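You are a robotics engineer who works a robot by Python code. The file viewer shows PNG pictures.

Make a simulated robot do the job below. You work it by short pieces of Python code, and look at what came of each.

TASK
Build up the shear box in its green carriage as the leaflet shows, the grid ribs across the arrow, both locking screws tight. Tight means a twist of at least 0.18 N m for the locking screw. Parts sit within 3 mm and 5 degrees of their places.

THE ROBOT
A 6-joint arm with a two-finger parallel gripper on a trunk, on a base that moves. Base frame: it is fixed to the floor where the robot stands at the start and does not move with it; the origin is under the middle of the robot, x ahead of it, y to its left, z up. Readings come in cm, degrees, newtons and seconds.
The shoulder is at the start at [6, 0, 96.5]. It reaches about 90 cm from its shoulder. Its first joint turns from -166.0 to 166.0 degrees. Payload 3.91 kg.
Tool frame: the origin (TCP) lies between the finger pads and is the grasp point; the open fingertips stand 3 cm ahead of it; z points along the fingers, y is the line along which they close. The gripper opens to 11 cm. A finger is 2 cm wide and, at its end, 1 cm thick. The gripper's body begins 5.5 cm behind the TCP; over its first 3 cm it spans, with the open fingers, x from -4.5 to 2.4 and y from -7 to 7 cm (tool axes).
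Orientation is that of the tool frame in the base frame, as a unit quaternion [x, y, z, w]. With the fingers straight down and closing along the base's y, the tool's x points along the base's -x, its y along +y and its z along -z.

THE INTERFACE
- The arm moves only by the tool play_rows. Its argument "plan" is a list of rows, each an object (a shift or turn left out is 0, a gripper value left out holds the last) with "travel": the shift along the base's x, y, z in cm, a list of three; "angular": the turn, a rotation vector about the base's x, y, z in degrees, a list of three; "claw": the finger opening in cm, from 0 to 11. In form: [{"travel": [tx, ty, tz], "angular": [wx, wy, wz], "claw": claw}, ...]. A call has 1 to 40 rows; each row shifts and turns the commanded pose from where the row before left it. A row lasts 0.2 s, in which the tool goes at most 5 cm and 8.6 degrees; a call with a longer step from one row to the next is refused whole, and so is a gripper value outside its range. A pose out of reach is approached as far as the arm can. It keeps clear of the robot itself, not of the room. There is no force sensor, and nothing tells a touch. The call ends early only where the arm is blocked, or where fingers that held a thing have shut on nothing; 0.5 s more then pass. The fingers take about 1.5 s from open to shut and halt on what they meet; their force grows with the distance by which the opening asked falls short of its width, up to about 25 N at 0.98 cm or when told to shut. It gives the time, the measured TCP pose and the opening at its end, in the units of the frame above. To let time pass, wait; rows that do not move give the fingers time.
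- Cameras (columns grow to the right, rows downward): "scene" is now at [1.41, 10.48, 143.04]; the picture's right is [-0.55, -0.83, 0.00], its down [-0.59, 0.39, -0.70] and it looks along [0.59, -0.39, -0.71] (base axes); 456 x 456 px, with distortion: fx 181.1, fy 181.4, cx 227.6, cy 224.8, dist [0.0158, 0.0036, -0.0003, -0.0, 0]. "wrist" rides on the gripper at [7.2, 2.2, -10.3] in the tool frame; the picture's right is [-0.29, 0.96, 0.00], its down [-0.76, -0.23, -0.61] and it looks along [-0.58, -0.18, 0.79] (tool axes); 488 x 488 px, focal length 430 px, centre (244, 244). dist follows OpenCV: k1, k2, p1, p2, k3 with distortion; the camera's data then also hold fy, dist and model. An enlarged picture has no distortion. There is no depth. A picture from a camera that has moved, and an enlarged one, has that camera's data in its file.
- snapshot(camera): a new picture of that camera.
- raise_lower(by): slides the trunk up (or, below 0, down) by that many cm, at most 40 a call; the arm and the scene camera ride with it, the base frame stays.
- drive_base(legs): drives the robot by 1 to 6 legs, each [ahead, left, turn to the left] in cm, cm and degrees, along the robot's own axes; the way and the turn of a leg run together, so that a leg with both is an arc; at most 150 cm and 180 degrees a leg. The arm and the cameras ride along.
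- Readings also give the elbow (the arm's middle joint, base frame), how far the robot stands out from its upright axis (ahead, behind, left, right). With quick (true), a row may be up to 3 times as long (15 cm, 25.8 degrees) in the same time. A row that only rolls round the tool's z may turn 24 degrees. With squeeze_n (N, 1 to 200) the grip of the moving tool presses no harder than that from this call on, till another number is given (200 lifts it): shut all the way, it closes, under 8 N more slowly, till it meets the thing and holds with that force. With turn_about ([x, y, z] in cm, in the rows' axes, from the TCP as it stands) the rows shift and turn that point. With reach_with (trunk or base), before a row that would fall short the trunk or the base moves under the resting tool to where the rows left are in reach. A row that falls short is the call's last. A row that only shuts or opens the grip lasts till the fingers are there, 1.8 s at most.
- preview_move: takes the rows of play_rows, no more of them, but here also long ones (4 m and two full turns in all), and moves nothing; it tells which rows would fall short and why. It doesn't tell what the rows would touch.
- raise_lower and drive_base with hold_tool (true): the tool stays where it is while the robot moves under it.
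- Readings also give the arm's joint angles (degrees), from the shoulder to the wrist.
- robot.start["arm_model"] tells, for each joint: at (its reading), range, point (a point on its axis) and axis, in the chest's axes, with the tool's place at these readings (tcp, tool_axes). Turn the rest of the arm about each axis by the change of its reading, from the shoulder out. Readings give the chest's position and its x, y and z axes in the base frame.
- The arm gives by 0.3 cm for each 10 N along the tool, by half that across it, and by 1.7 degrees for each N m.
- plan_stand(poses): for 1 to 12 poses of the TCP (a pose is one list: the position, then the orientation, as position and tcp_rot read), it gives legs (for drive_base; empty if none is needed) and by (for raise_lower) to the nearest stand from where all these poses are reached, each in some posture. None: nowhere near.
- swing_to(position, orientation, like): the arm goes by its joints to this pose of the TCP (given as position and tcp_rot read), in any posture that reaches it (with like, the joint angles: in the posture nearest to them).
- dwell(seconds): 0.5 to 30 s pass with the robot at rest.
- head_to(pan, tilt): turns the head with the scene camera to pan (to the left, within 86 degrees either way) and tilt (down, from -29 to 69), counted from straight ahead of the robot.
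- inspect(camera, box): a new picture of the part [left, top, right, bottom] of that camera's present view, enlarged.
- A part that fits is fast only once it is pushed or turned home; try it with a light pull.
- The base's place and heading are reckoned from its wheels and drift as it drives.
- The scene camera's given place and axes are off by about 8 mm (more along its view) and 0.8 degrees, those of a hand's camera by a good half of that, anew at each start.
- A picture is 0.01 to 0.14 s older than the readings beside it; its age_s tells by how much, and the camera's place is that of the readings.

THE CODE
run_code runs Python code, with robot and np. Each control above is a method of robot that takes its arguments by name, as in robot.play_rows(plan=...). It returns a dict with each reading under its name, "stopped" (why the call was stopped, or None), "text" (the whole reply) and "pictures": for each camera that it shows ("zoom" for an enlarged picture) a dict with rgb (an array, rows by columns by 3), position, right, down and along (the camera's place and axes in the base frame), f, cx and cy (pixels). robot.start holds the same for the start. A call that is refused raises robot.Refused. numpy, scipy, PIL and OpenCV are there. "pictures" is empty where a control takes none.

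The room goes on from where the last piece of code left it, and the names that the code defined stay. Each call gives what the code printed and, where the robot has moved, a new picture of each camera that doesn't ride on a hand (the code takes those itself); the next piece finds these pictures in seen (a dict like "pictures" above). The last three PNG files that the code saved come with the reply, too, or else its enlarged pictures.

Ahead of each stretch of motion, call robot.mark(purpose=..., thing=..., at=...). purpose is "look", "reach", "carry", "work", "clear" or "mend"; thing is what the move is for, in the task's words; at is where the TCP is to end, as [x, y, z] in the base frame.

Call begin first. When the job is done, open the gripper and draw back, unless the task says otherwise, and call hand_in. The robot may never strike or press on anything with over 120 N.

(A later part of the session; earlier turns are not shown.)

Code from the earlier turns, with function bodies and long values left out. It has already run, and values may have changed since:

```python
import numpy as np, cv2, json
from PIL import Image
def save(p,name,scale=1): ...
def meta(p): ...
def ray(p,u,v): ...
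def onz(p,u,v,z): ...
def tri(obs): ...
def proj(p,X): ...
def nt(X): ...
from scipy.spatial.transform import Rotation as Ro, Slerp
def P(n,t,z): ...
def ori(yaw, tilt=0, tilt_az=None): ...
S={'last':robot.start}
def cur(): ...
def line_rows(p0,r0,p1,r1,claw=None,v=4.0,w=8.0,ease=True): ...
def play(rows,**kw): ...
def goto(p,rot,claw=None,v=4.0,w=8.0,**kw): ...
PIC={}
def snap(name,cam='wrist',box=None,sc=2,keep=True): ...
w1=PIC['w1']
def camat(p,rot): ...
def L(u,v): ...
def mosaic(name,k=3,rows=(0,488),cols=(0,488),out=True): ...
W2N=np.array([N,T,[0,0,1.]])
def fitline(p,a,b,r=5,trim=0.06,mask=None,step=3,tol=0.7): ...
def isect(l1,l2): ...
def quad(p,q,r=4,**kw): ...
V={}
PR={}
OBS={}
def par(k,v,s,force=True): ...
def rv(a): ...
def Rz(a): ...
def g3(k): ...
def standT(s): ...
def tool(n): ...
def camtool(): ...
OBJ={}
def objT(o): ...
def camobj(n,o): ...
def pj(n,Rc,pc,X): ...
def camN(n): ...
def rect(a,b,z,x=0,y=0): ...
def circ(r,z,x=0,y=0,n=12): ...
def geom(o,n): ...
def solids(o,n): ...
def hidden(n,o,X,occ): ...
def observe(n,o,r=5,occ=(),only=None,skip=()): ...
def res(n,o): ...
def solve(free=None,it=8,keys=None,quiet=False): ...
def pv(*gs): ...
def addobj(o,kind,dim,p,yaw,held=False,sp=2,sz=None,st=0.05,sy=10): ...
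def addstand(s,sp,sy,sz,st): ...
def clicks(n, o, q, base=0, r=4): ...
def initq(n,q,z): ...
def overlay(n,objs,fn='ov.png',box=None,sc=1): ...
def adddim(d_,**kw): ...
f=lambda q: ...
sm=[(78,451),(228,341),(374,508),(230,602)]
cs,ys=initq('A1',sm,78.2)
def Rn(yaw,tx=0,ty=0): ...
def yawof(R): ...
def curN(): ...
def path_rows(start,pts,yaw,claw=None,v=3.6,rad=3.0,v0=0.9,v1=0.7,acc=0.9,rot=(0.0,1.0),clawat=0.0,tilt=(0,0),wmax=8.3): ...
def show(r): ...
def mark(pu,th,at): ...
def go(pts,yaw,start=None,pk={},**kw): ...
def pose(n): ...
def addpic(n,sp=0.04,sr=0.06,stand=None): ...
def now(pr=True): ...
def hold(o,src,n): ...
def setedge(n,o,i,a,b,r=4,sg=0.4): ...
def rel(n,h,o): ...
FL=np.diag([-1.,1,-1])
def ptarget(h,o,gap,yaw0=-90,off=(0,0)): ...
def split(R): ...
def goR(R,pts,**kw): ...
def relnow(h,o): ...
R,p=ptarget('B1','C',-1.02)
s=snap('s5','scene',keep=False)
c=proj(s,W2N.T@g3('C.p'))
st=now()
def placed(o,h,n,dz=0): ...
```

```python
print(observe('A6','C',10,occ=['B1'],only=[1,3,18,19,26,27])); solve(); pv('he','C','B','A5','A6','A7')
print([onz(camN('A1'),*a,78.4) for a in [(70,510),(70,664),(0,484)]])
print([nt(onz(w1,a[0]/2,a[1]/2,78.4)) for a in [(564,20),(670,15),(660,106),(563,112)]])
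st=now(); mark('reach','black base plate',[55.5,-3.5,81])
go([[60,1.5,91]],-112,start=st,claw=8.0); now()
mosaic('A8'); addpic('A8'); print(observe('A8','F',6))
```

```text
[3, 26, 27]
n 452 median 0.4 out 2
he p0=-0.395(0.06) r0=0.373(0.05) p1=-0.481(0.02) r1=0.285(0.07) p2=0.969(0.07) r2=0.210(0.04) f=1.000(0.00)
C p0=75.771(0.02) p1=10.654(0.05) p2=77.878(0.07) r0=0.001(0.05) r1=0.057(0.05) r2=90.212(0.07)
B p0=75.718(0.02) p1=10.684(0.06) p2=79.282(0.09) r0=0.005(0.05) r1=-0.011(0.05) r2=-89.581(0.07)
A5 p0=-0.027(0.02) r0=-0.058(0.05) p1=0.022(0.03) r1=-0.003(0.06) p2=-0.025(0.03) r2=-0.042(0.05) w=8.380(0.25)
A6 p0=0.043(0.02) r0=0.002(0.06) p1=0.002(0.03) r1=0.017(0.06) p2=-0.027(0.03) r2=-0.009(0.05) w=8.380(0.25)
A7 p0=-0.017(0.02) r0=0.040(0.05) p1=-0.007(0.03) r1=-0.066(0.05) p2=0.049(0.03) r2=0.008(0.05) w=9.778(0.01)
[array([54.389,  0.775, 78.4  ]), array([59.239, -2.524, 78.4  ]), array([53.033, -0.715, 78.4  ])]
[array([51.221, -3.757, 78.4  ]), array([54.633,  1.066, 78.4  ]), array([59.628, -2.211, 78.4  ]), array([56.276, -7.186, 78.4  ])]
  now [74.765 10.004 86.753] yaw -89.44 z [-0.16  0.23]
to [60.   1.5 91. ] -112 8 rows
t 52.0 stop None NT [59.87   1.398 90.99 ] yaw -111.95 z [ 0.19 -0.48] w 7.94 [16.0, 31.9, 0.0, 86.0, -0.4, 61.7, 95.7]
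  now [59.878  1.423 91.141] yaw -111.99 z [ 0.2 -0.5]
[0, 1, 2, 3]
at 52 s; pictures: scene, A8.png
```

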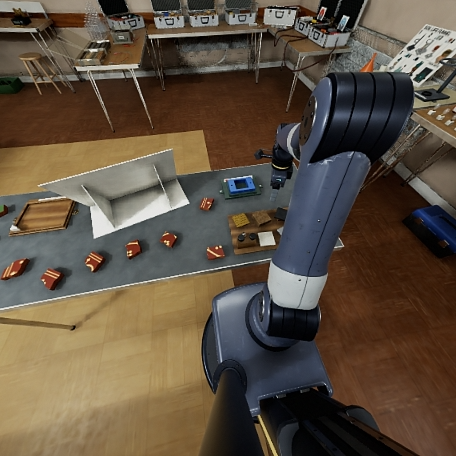

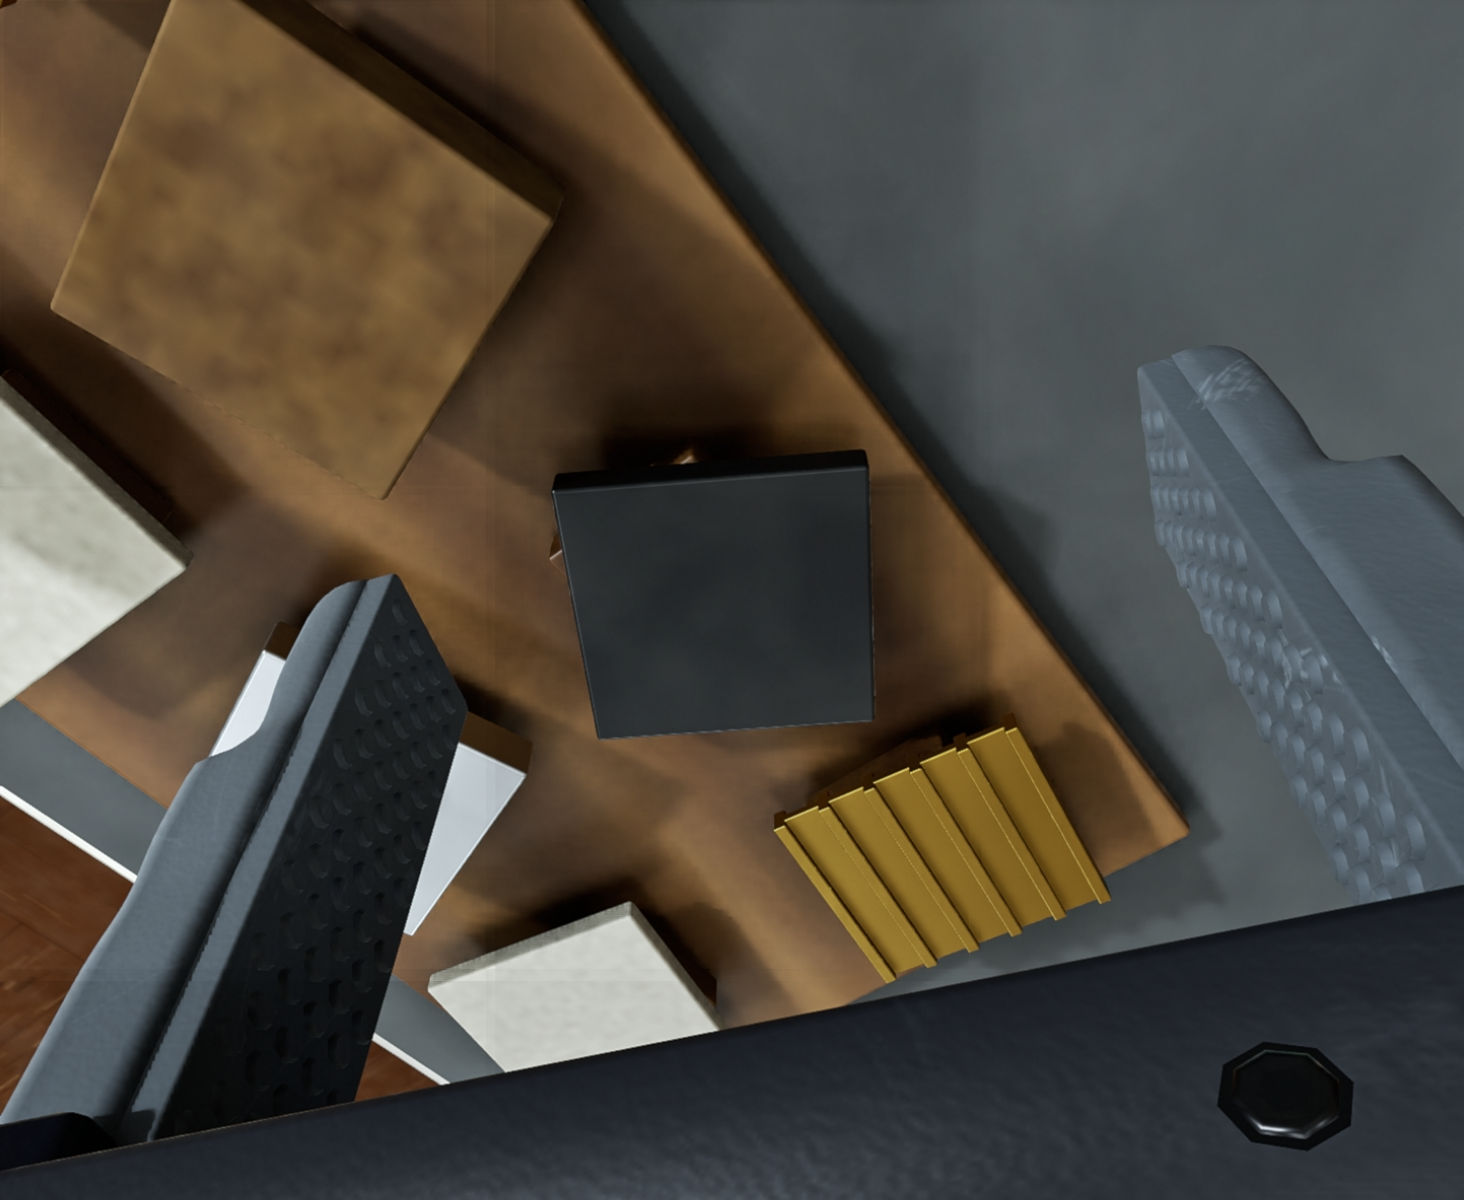

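```python
kq=[(553,491),(868,465),(874,720),(597,739)]
c,y=initq('A8',kq,78.4); adddim('Kd',a=6.0,h=(0.65,0.2)); addobj('K0','box','Kd',c,y); clicks('A8','K0',kq)
def nearest(n,o,a,b,cands=range(4),**kw):
    Rc,pc=camobj(n,o);U=pj(n,Rc,pc,geom(o,n)); best=[]
    for i in cands:
        d=U[i,1]-U[i,0];d/=np.linalg.norm(d); best.append((sum(abs((np.array(x)-U[i,0])@[d[1],-d[0]]) for x in(a,b)),i))
    i=min(best)[1]; setedge(n,o,i,a,b,**kw); return min(best)
print(nearest('A1','K0',(2,484),(69,510),r=2,sg=1),nearest('A1','K0',(69,512),(70,662),r=2,sg=1),nearest('A1','K0',(2,647),(68,664),r=2))
adddim('Md',a=6.0,h=(2.0,0.3)); addobj('M0','box','Md',cs,ys); clicks('A1','M0',sm,r=3)
for a,b in [((170,2),(52,306)),((52,306),(384,499)),((384,499),(553,221)),((553,221),(236,2))]: print(nearest('A8','M0',a,b,r=3,sg=0.7))
g2=[(774,828),(1017,727),(1109,900),(888,982)]
c,y=initq('A8',g2,78.3); adddim('Gd',a=6.0,h=(0.6,0.2)); addobj('H0','box','Gd',c,y,sz=0.3); clicks('A8','H0',g2,r=2)
solve(); pv('he','F','K0','Kd','M0','Md','H0','Gd','A8','A1')
print(observe('A8','K0',4),observe('A8','M0',4),observe('A1','M0',3)); solve(); pv('he','K0','Kd','M0','Md')
k=g3('K0.p'); yk=-120+(V['K0.r2']+120+45)%90-45
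go([k+[0,0,8],k+[0,0,4.2]],yk,start=now()); now()
mosaic('A9',out=False); addpic('A9'); print(observe('A9','F',4),observe('A9','K0',12,only=range(4))); solve(); print(observe('A9','K0',5)); solve(); pv('he','F','K0','Kd','A8','A9'); overlay('A9',['K0','F'])
```

```text
sides [5.91, 5.94, 5.97, 5.92] [55.105 -3.494 78.4  ] -34.08
(np.float64(8.812010262362717), 2) (np.float64(7.429505450590842), 1) (np.float64(6.38920803728357), 0)
(np.float64(146.84311037467276), 0)
(np.float64(111.88860660091221), 1)
(np.float64(82.88971501106366), 2)
(np.float64(113.08308519023792), 3)
sides [5.93, 5.98, 5.86, 6.02] [ 54.718 -12.234  78.3  ] -9.6
n 498 median 0.43 out 2
he p0=-0.397(0.05) r0=0.446(0.04) p1=-0.453(0.02) r1=0.314(0.06) p2=0.954(0.06) r2=0.275(0.04) f=0.998(0.00)
F g=0.026(0.02) h=0.869(0.05) t=-0.001(0.00)
K0 p0=55.101(0.04) p1=-3.458(0.06) p2=78.348(0.09) r0=0.014(0.05) r1=-0.011(0.05) r2=-34.364(0.23)
Kd a=5.977(0.02) h=0.650(0.20)
M0 p0=54.457(0.03) p1=6.479(0.04) p2=79.569(0.08) r0=-0.012(0.05) r1=0.015(0.05) r2=105.297(0.16)
Md a=5.957(0.02) h=2.000(0.30)
H0 p0=54.734(0.13) p1=-12.124(0.26) p2=78.294(0.29) r0=0.005(0.05) r1=0.001(0.05) r2=-9.459(0.26)
Gd a=5.986(0.08) h=0.600(0.20)
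A8 p0=0.020(0.04) r0=0.001(0.06) p1=0.031(0.03) r1=-0.023(0.06) p2=-0.014(0.03) r2=-0.003(0.06) w=7.978(0.02)
A1 p0=-0.013(0.05) r0=0.090(0.07) p1=-0.024(0.05) r1=0.031(0.07) p2=0.010(0.05) r2=0.059(0.05) w=10.976(0.01)
[0, 1, 2, 3, 5] [0, 1, 2, 3, 7] [0, 1, 2, 3, 4]
n 504 median 0.42 out 2
he p0=-0.375(0.05) r0=0.437(0.04) p1=-0.454(0.02) r1=0.296(0.06) p2=0.945(0.06) r2=0.270(0.04) f=0.999(0.00)
K0 p0=55.117(0.04) p1=-3.439(0.06) p2=78.339(0.09) r0=0.019(0.05) r1=-0.008(0.05) r2=-34.260(0.14)
Kd a=5.994(0.02) h=0.609(0.04)
M0 p0=54.451(0.03) p1=6.478(0.04) p2=79.593(0.08) r0=-0.011(0.05) r1=0.021(0.05) r2=105.291(0.11)
Md a=5.940(0.02) h=1.999(0.04)
  now [59.878  1.423 91.141] yaw -111.99 z [ 0.2 -0.5]
to [55.117 -3.439 82.539] -124.26 6 rows
t 53.6 stop None NT [55.243 -3.441 82.41 ] yaw -124.50 z [0.09 0.24] w 7.94 [24.5, 37.7, 0.0, 95.2, 0.4, 47.0, 99.3]
  now [55.29  -3.465 82.428] yaw -124.53 z [0.03 0.18]
[0, 1, 2, 3] [0, 1, 2, 3]
n 520 median 0.43 out 2
[0, 1, 2, 3, 5]
n 522 median 0.43 out 2
he p0=-0.405(0.04) r0=0.460(0.04) p1=-0.443(0.02) r1=0.280(0.06) p2=0.941(0.06) r2=0.300(0.03) f=0.999(0.00)
F g=0.031(0.02) h=0.898(0.05) t=-0.003(0.00)
K0 p0=55.156(0.03) p1=-3.483(0.04) p2=78.292(0.07) r0=0.043(0.05) r1=-0.009(0.05) r2=-34.247(0.08)
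Kd a=5.999(0.02) h=0.619(0.03)
A8 p0=0.080(0.03) r0=-0.002(0.05) p1=0.031(0.03) r1=-0.066(0.06) p2=-0.038(0.03) r2=-0.005(0.05) w=7.973(0.01)
A9 p0=-0.065(0.03) r0=-0.037(0.06) p1=-0.013(0.03) r1=0.012(0.06) p2=0.035(0.03) r2=-0.006(0.06) w=7.964(0.01)
at 54 s; pictures: scene, ov.png
```

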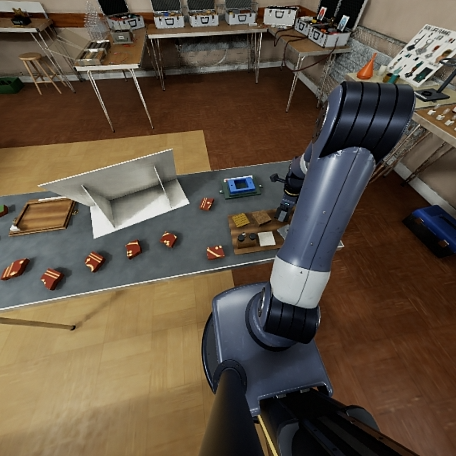

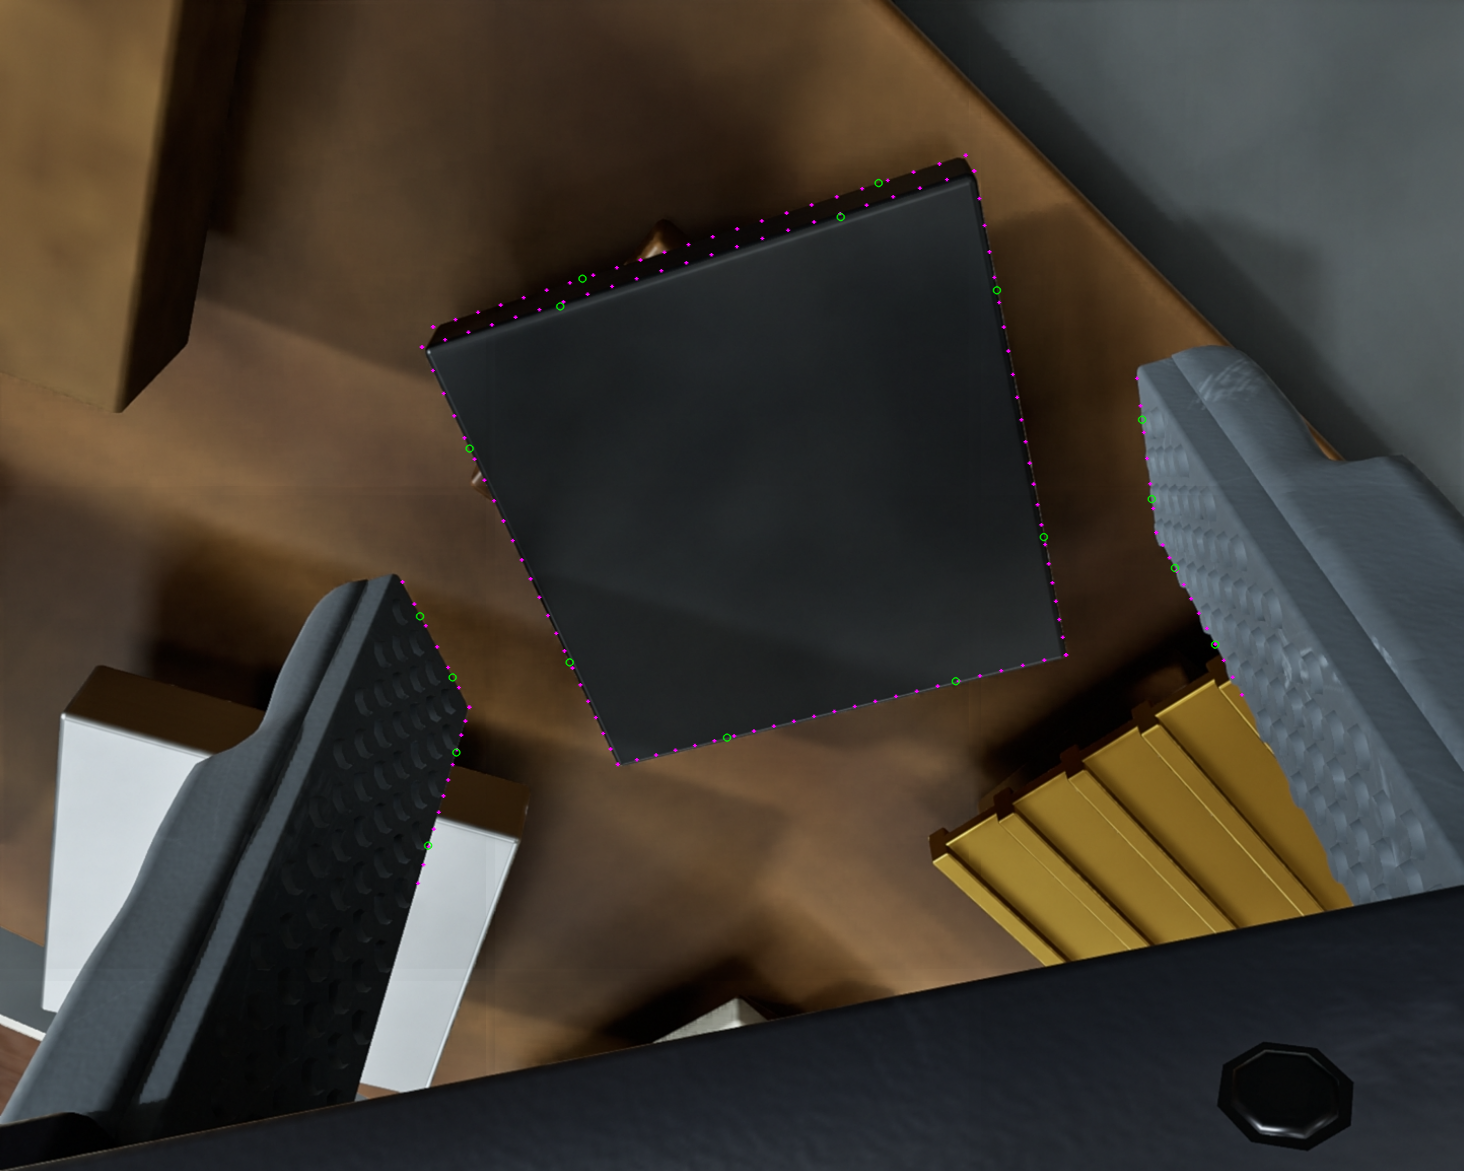

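```python
def toraw(R,p):
    n=S['corr'];Rs_,ts=standT(S['stand']); return rv(g3(n+'.r')).T@Rs_.T@R,Rs_.T@(np.array(p,float)-ts)-g3(n+'.p')
def fromraw(R,p):
    n=S['corr'];Rs_,ts=standT(S['stand']); return Rs_@rv(g3(n+'.r'))@R,Rs_@(p+g3(n+'.p'))+ts
def ptarget(h,o,gap,yaw0=-90,off=(0,0)):
    Rh,ph=objT(h);Ro_,po=objT(o); y=V[o+'.r2']; want=yaw0+V[h+'.r2']; y=want+(y-want+45)%90-45
    R=Rz(y)@Rh.T; return toraw(R,po+[off[0],off[1],gap+V[OBJ[h]['dim']+'.h']]-R@ph)
def relnow(h,o):
    R,p=fromraw(*now(False));Rh,ph=objT(h);Ro_,po=objT(o);Rw=R@Rh;pw=p+R@ph+Rw@[0,0,-V[OBJ[h]['dim']+'.h']]
    dy=(np.degrees(np.arctan2(Rw[1,0],Rw[0,0]))-V[o+'.r2']+45)%90-45
    print('  rel',pw-po,'dyaw %.2f'%dy,'tilt',np.degrees(Rw[:2,2]).round(2)); return pw-po,dy
def gtarget(o,depth,yaw0):
    y=yaw0+(V[o+'.r2']-yaw0+45)%90-45; return toraw(Rz(y)@FL,g3(o+'.p')+[0,0,3-depth])
def tiprel(o):
    R,p=fromraw(*now(False)); e=p+R@[0,0,3]-g3(o+'.p'); print('  tip-top',e,'dyaw %.2f'%((yawof(R)-V[o+'.r2']+45)%90-45),'z',np.degrees(R[:2,2]).round(2)); return e
def look(n,fing=True):
    mosaic(n,out=False); addpic(n,0.07,0.08); S['corr']=n
    if fing and S.get('held') is None: observe(n,'F',6)
for n in ['A4','A5','A6','A7','A8','A9']:
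    for i in range(3): PR[f'{n}.p{i}']=(0,0.07);PR[f'{n}.r{i}']=(0,0.08)
solve(); S['corr']='A9'; tiprel('K0')
R,p=gtarget('K0',0.40,-120); goR(R,[p],v=0.7); e=tiprel('K0')
```

```text
n 522 median 0.42 out 2
  tip-top [0.074 0.021 1.168] dyaw -0.28 z [0.06 0.12]
to [55.218 -3.48  80.86 ] -124.26 3 rows
t 54.5 stop None NT [55.17  -3.538 80.91 ] yaw -123.92 z [0.01 0.32] w 7.94 [24.6, 39.6, 0.0, 95.7, 0.3, 44.7, 98.7]
  tip-top [-0.042  0.033 -0.355] dyaw 0.17 z [0.04 0.18]
at 55 s; pictures: scene
```

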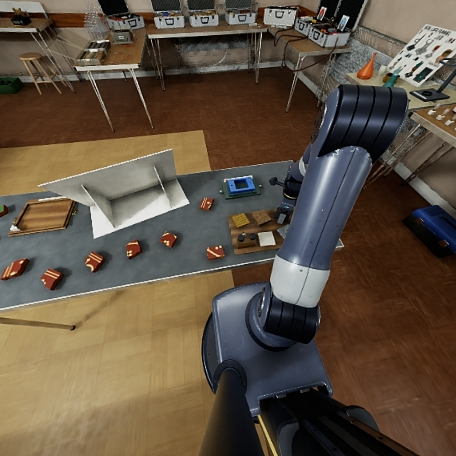

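```python
look('A10'); print(observe('A10','K0',6)); solve(); tiprel('K0')
play([{'claw':5.2}]); S['held']='K1'; look('A11'); hold('K1','K0','A11')
print(observe('A11','K1',12,only=range(4))); solve(['K1']); print(observe('A11','K1',4)); solve(['K1']); pv('K1','Kd'); overlay('A11',['K1','F'])
```

```text
[0, 1, 2, 3, 5]
n 540 median 0.42 out 2
  tip-top [-0.025  0.001 -0.443] dyaw 0.29 z [0.02 0.15]
t 55.5 stop None NT [55.178 -3.511 80.94 ] yaw -123.92 z [0.01 0.32] w 5.91 [24.5, 39.6, 0.0, 95.7, 0.3, 44.7, 98.7]
[0, 1, 2, 3]
n 8 median 0.08 out 0
[0, 1, 2, 3, 5]
n 10 median 0.17 out 0
K1 p0=0.030(0.01) p1=-0.027(0.01) p2=-2.597(0.01) r0=-0.160(0.28) r1=0.167(0.12) r2=89.712(0.18)
Kd a=5.998(0.02) h=0.643(0.02)
at 56 s; pictures: scene, ov.png
```

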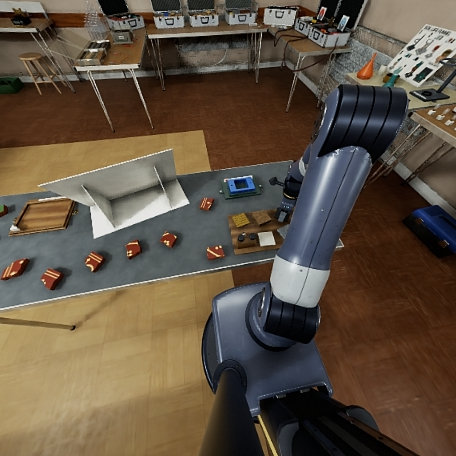

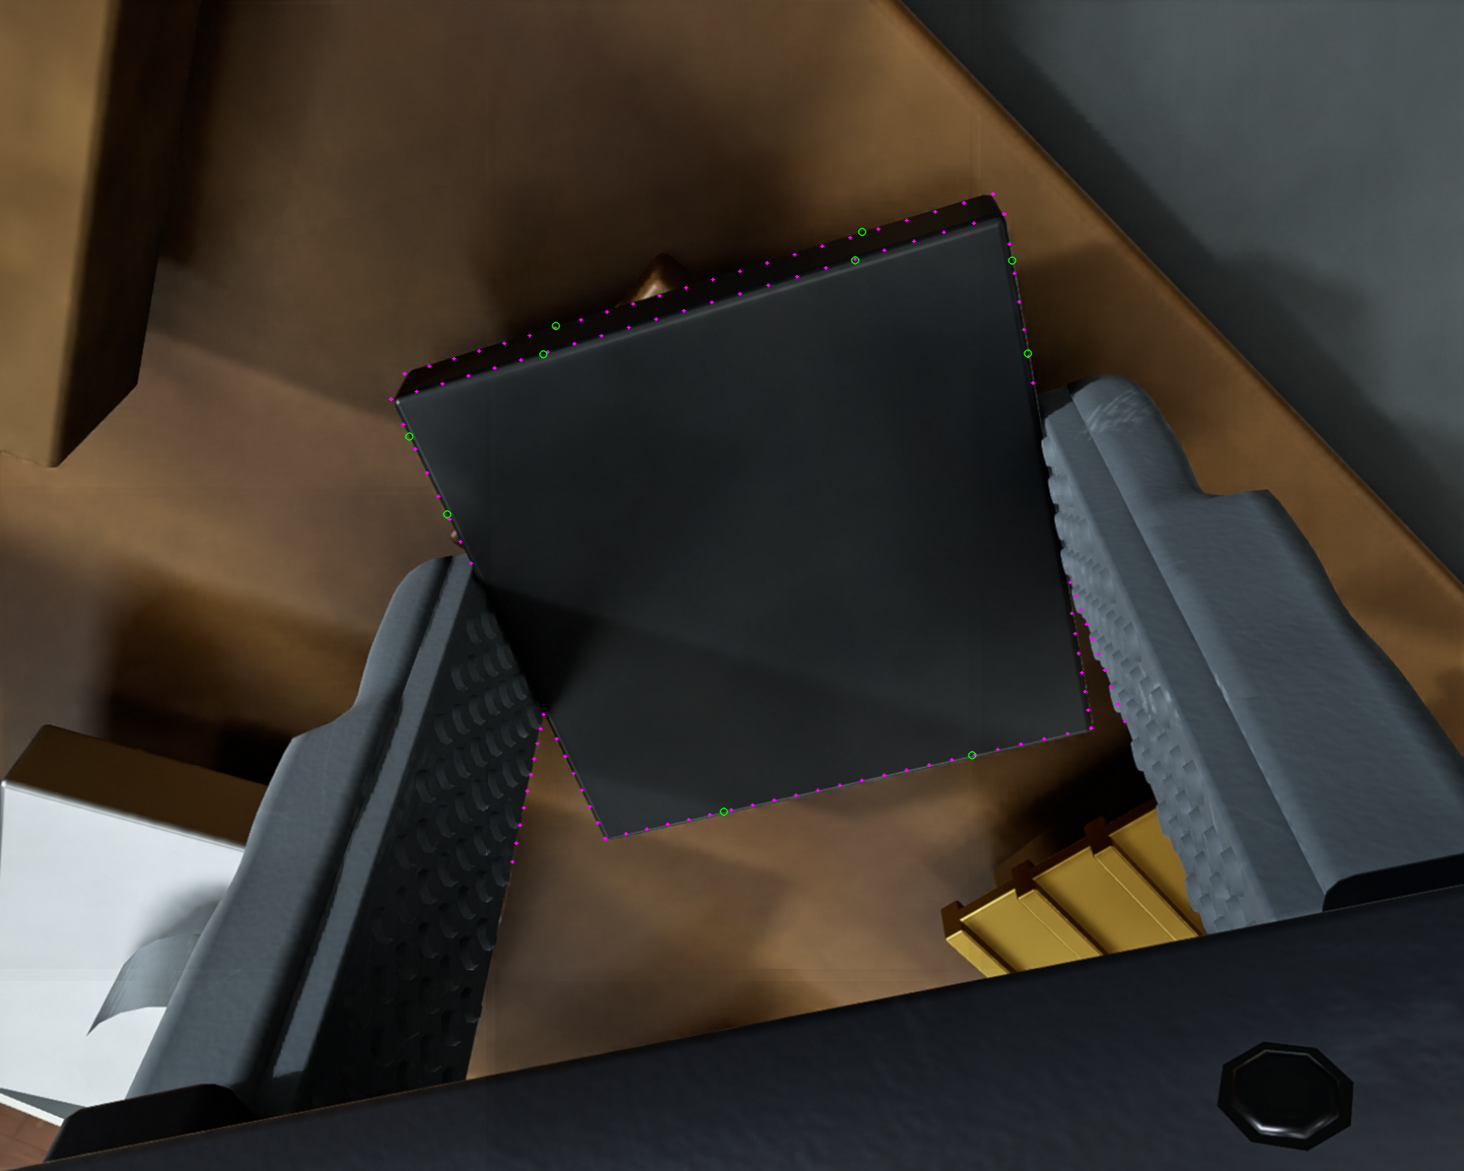

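```python
def carry(h,o,thing,gap=0.8,ztr=85.5,corr='A7',yaw0=-90):
    st=now(False); S['corr']=corr; R,p=ptarget(h,o,gap,yaw0); mark('carry',thing,p-[0,0,gap])
    return goR(R,[np.r_[st[1][:2],ztr],np.r_[p[:2],ztr],p],rot=(1.5,1.0),v=3.2)
def remeasure(n,h,o,extra=(),r=12):
    look(n); print(observe(n,h,6,only=range(4))); e=res(n,h); print('slip',e.round(1))
    if np.abs(e).max()>5:
        for k in [k for k in OBS if k[1]==h and k[0]!=n]: del OBS[k]
        solve([h],quiet=True)
    observe(n,h,4)
    print(observe(n,o,r,occ=[h,*extra],only=[0,1,2,3])); solve([n],quiet=True)
    print(observe(n,o,5,occ=[h,*extra],skip=[4,5,6,7,12,13,14,15])); solve(); pv(h,o,n); return relnow(h,o)
carry('K1','B','black base plate')
remeasure('A12','K1','B'); overlay('A12',['K1','B','F'])
```

```text
to [75.769 10.713 83.323] -89.4 12 rows
t 58.4 stop None NT [75.824 10.799 83.15 ] yaw -89.35 z [-0.13 -0.45] w 5.91 [2.9, 57.8, 0.0, 54.8, -0.5, 67.4, 86.1]
[0, 1, 2, 3]
slip [ 0.8  0.7  0.4  0.9  0.7  0.4 -5.9 -6.4]
[0, 1, 2, 3]
[0, 1, 2, 3, 10, 16, 17, 18, 19, 20, 21, 22, 23, 24, 25, 26, 27, 28, 29, 30, 31, 32, 33, 34, 35, 36, 37, 38, 39]
n 608 median 0.45 out 6
K1 p0=0.024(0.04) p1=-0.025(0.01) p2=-2.573(0.06) r0=-0.032(0.28) r1=-0.294(0.13) r2=89.777(0.18)
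B p0=75.727(0.03) p1=10.657(0.05) p2=79.337(0.08) r0=-0.036(0.04) r1=-0.009(0.05) r2=-89.687(0.06)
A12 p0=0.013(0.03) r0=0.117(0.06) p1=-0.016(0.03) r1=0.008(0.07) p2=0.018(0.03) r2=0.017(0.06) w=5.910(0.25)
  rel [-0.009  0.109  0.611] dyaw 0.13 tilt [0.06 0.64]
at 58 s; pictures: scene, ov.png
```

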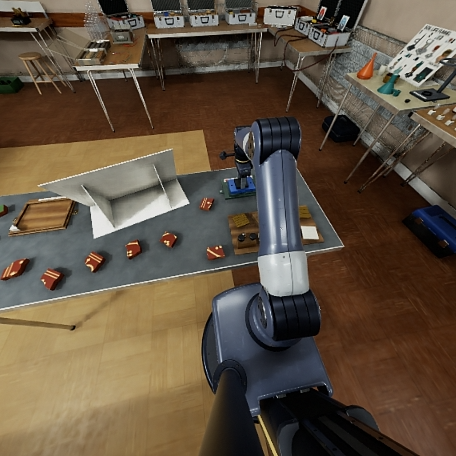

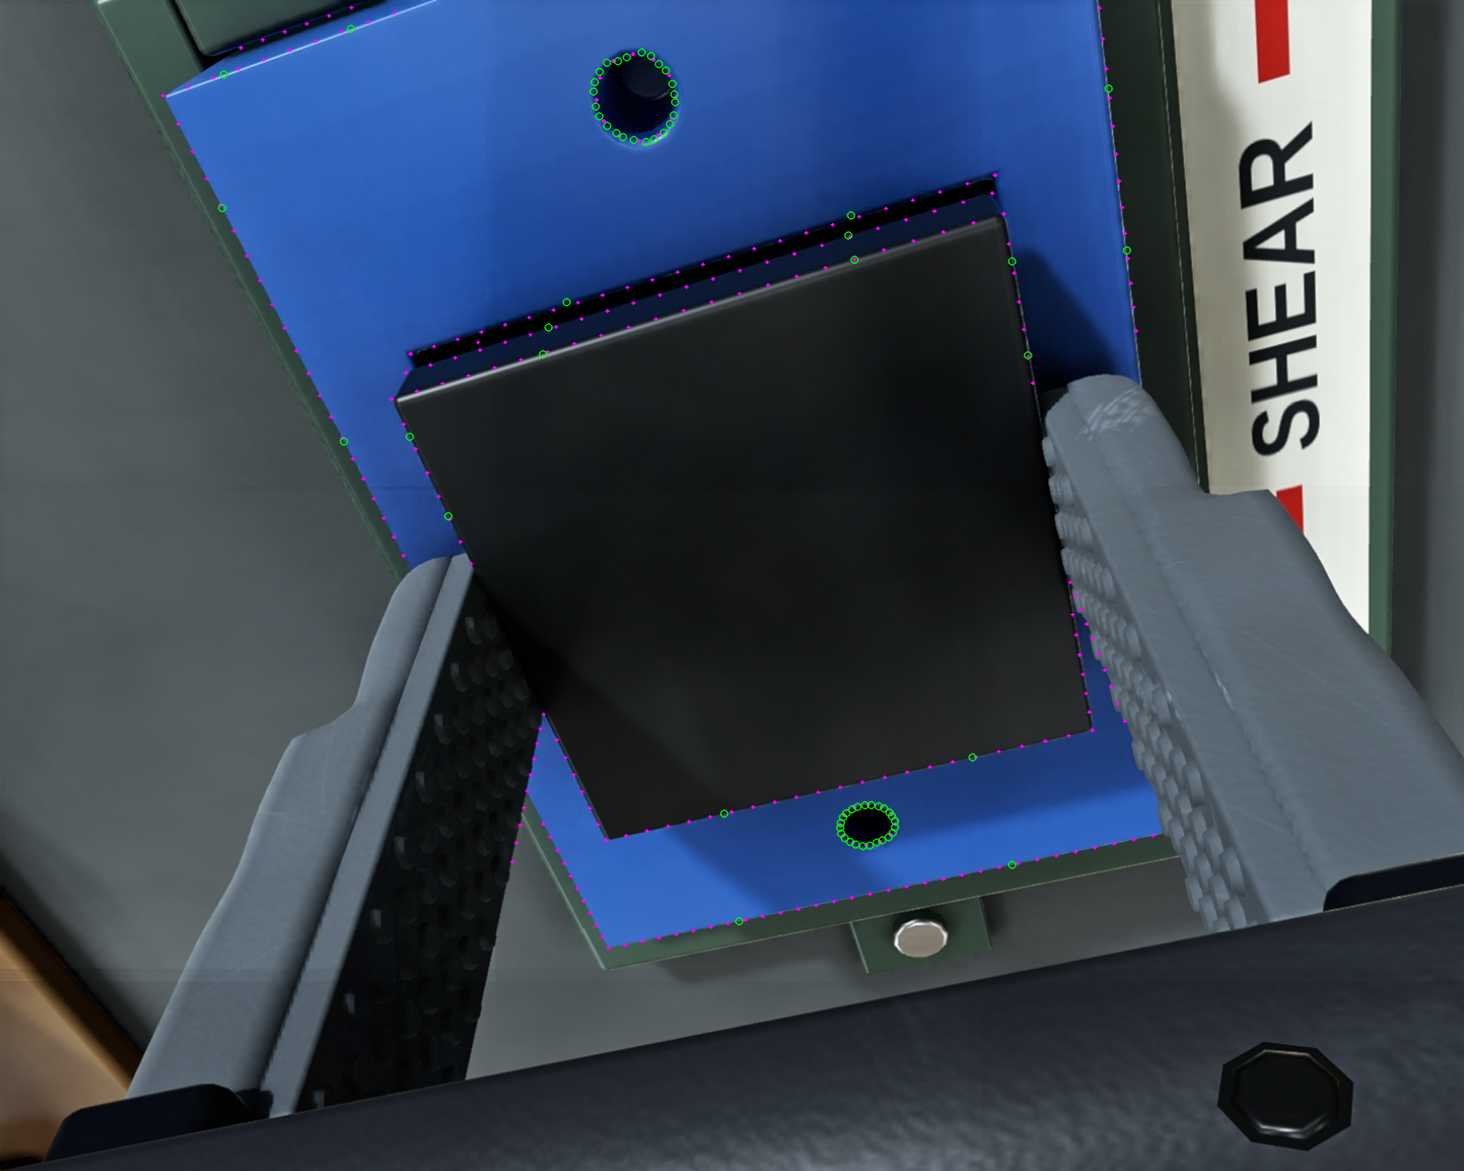

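```python
def insert(h,o,depth,tol=0.06,gap=0.12,yaw0=-90):
    R,p=ptarget(h,o,gap,yaw0); goR(R,[p],v=0.4); e,dy=relnow(h,o)
    for i in range(2):
        if np.abs(e[:2]).max()<tol: break
        d=W2N.T@np.r_[-e[:2],0]; play([{'travel':[float(x) for x in d],'angular':[0,0,float(-dy)]}]); e,dy=relnow(h,o)
    if np.abs(e[:2]).max()<tol*1.4:
        d=W2N.T@np.r_[-e[:2]*0.7,-depth-e[2]]; n=int(np.ceil(abs(d[2])/0.4)); play([{'travel':[float(x) for x in d/n]}]*n); return relnow(h,o)
    print('not aligned')
insert('K1','B',0.17)
remeasure('A13','K1','B'); overlay('A13',['K1','B','F'],box=(300,100,1250,900))
s=snap('s5','scene',keep=False); c=proj(s,W2N.T@g3('C.p')); snap('z10','scene',[c[0]-24,c[1]-28,c[0]+24,c[1]+20],sc=1.5)
```

```text
to [75.739 10.684 82.685] -89.48 2 rows
t 59.1 stop None NT [75.776 10.658 82.63 ] yaw -89.35 z [0. 0.] w 5.91 [3.2, 58.1, 0.0, 54.8, 0.0, 66.9, 85.6]
  rel [ 0.093 -0.192  0.239] dyaw 0.10 tilt [0.06 0.23]
t 59.6 stop None NT [75.579 10.664 82.76 ] yaw -89.92 z [0.09 0.61] w 5.91 [3.3, 58.0, 0.0, 55.2, 0.5, 66.7, 85.9]
  rel [-0.064  0.08   0.177] dyaw -0.41 tilt [ 0.09 -0.26]
t 60.1 stop None NT [75.572 10.82  82.73 ] yaw -89.35 z [-0.22  0.53] w 5.91 [3.3, 58.1, 0.0, 54.9, 0.5, 67.0, 85.3]
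  rel [-0.014 -0.045  0.273] dyaw 0.09 tilt [ 0.13 -0.31]
t 60.7 stop None NT [75.658 10.685 82.52 ] yaw -89.41 z [0.02 0.26] w 5.91 [3.3, 58.4, 0.0, 54.6, 0.4, 66.9, 85.4]
  rel [0.076 0.066 0.008] dyaw 0.06 tilt [ 0.03 -0.08]
[0, 1, 2, 3]
slip [ 0.  -0.   0.7  1.  -0.   0.4 -0.   0.1]
[0, 1, 2, 3]
[0, 1, 2, 3, 16, 17, 18, 19, 20, 21, 22, 23, 24, 25, 26, 27, 28, 29, 30, 31, 32, 33, 34, 35, 36, 37, 38, 39]
n 674 median 0.44 out 8
K1 p0=0.021(0.04) p1=-0.023(0.01) p2=-2.567(0.06) r0=0.004(0.20) r1=-0.256(0.10) r2=89.806(0.13)
B p0=75.729(0.03) p1=10.657(0.05) p2=79.326(0.08) r0=-0.055(0.04) r1=-0.009(0.04) r2=-89.700(0.06)
A13 p0=-0.007(0.03) r0=0.108(0.05) p1=-0.004(0.03) r1=0.002(0.07) p2=0.034(0.03) r2=0.024(0.05) w=5.910(0.25)
  rel [0.057 0.082 0.02 ] dyaw 0.11 tilt [-0.01 -0.11]
at 61 s; pictures: scene, ov.png, z10.png
```

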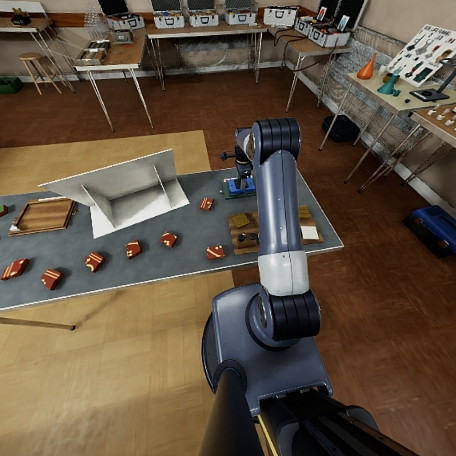

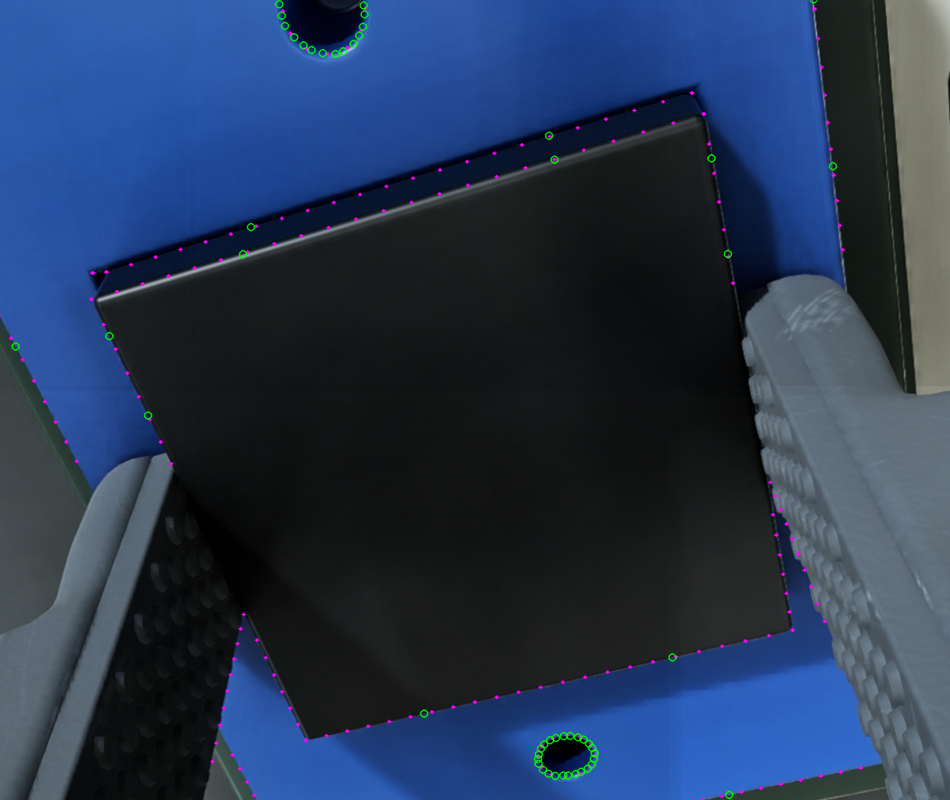

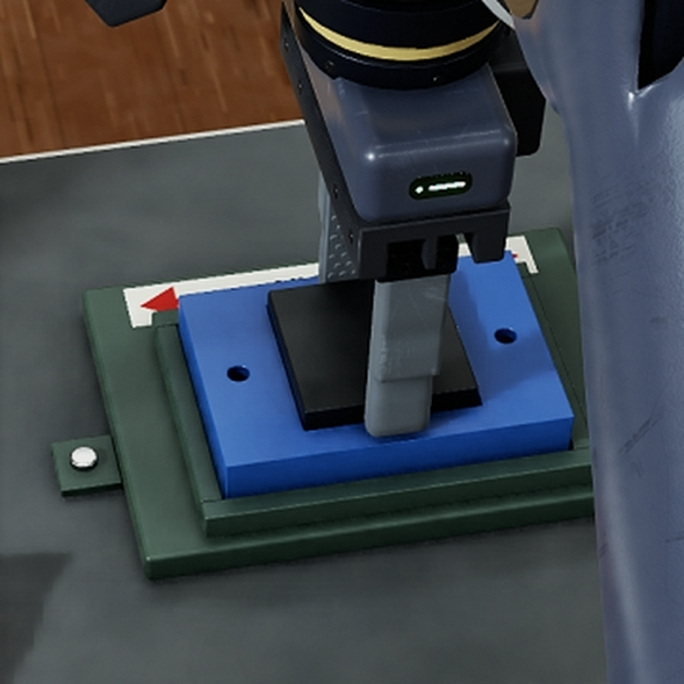

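```python
def nudge(d,yaw=0,n=1,**kw):
    d=W2N.T@np.array(d,float); return play([{'travel':[float(x) for x in d/n],'angular':[0,0,float(yaw/n)]}]*n,**kw)
nudge([-0.04,-0.06,-0.25]); relnow('K1','B')
```

```text
t 61.1 stop None NT [75.658 10.685 82.52 ] yaw -89.41 z [0.02 0.26] w 5.91 [3.3, 58.5, 0.0, 54.6, 0.3, 66.9, 85.5]
  rel [0.067 0.081 0.023] dyaw 0.11 tilt [-0.02 -0.09]
at 61 s; pictures: scene
```

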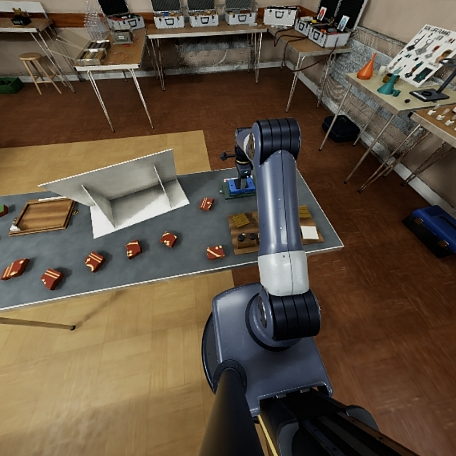

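```python
def gam(im,g=0.55): return (255*(im/255.)**g).astype(np.uint8)
def zooms(boxes,fn,g=0.6,cam='wrist',sz=600):
    ims=[cv2.resize(gam(snap('tmp',cam,box=b,keep=False)['rgb'],g),(sz,sz),interpolation=cv2.INTER_CUBIC) for b in boxes]
    if len(ims)==4: im=np.vstack([np.hstack(ims[:2]),np.hstack(ims[2:])])
    else: im=np.hstack(ims)
    Image.fromarray(im).save(fn)
zooms([[120,105,160,145],[310,50,350,90],[120,165,180,225],[335,105,395,165]],'a.png')
s=PIC['s5'];c=proj(s,W2N.T@(g3('B.p')+[-3,0,0])); zooms([[c[0]-12,c[1]-14,c[0]+12,c[1]+10]],'b.png',cam='scene',sz=900,g=0.7)
```

```text
at 61 s; pictures: a.png, b.png
```

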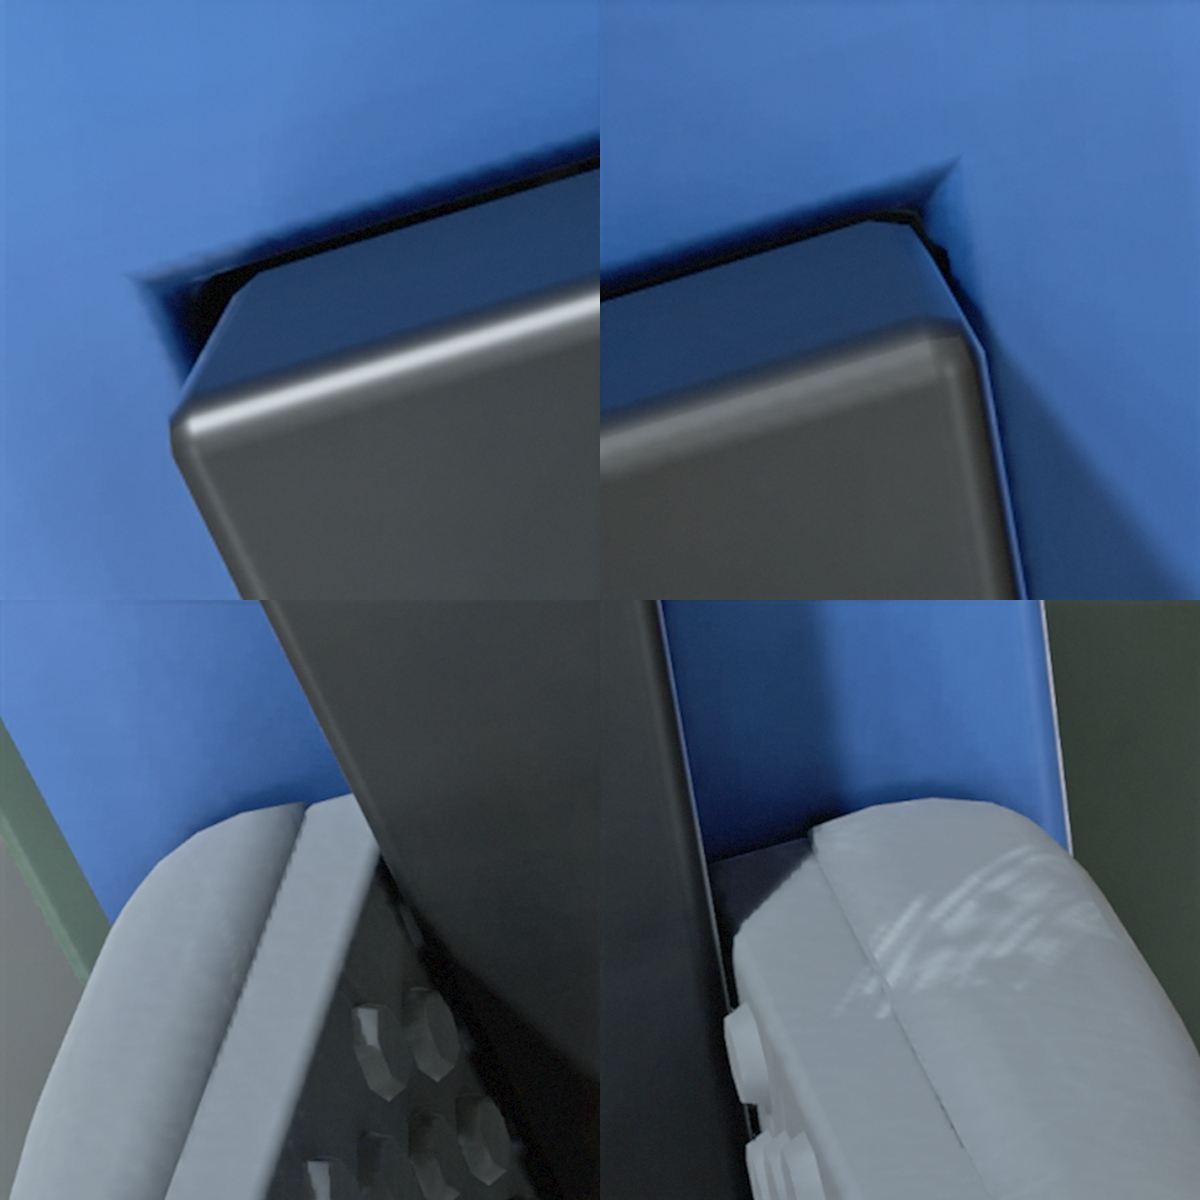

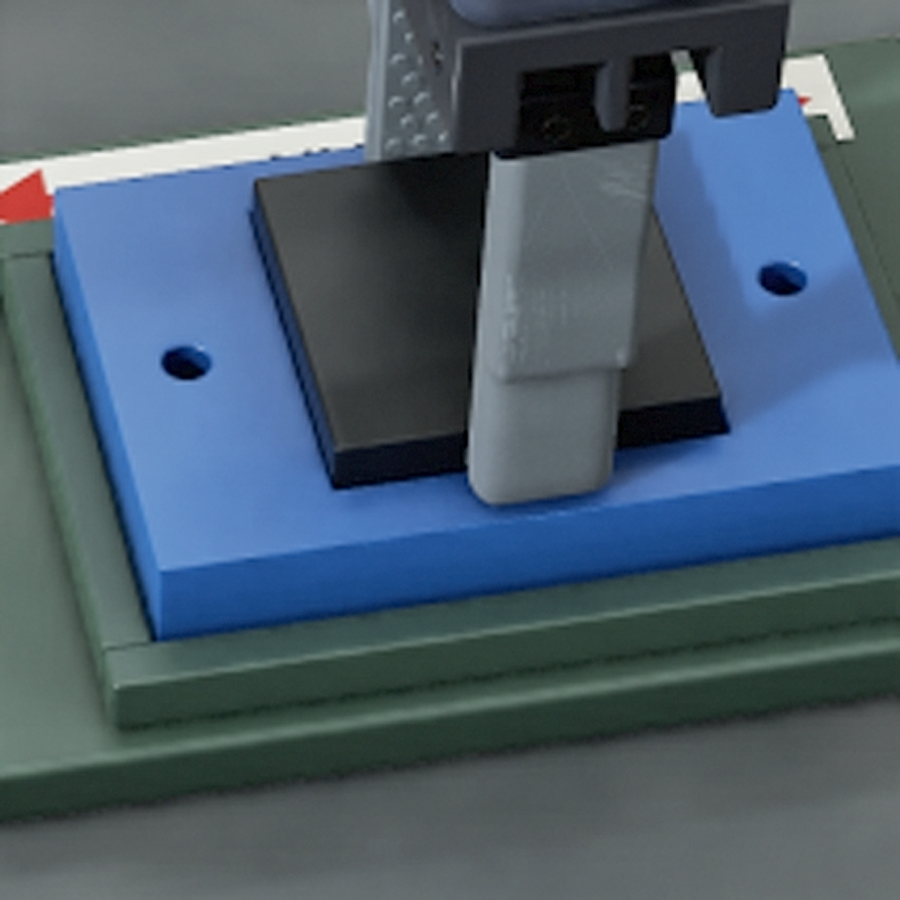

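```python
st=now(); mark('clear','black base plate',st[1]+[0,0,4])
play([{'claw':7.6}]); S['held']=None; now(); snap('rel',sc=1.5)
play(path_rows(st,[st[1]+[0,0,2.5],st[1]+[-0.7,0,4.3]],-90)); now()
look('A14'); print(observe('A14','B',10,only=range(4))); solve(['A14'],quiet=True); print(observe('A14','B',4,skip=[4,5,6,7,12,13,14,15])); solve(); pv('B','A14'); print(res('A14','B')[:16]); overlay('A14',['B','F'])
```

```text
now [75.826 10.746 82.576] yaw -89.42 z [-0.    0.24]
t 61.9 stop None NT [76.144 10.736 82.53 ] yaw -89.35 z [0.16 0.04] w 7.41 [3.2, 58.7, 0.0, 54.0, 0.2, 67.0, 85.5]
  now [76.193 10.663 82.561] yaw -89.34 z [0.25 0.05]
t 63.0 stop None NT [74.966 10.657 86.37 ] yaw -89.76 z [0.16 0.04] w 7.63 [3.2, 54.1, 0.0, 55.9, 0.1, 69.7, 86.0]
  now [75.05  10.817 86.291] yaw -89.77 z [ 0.18 -0.01]
[0, 1, 3]
[0, 1, 3, 8, 9, 10, 11, 16, 17, 18, 19, 20, 21, 22, 23, 24, 25, 26, 27, 28, 29, 30, 31, 36, 37, 38, 39]
n 736 median 0.42 out 8
B p0=75.716(0.03) p1=10.657(0.05) p2=79.323(0.08) r0=-0.051(0.04) r1=-0.007(0.04) r2=-89.777(0.05)
A14 p0=0.074(0.03) r0=-0.010(0.06) p1=0.004(0.03) r1=0.002(0.07) p2=0.040(0.03) r2=0.188(0.05) w=7.622(0.01)
[ 0.119  0.111 -0.01  -0.473  1.035 -0.924  1.023  1.276 -0.093  0.369  0.524  0.041 -0.443 -0.653  0.184  0.219]
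at 63 s; pictures: scene, rel.png, ov.png
```

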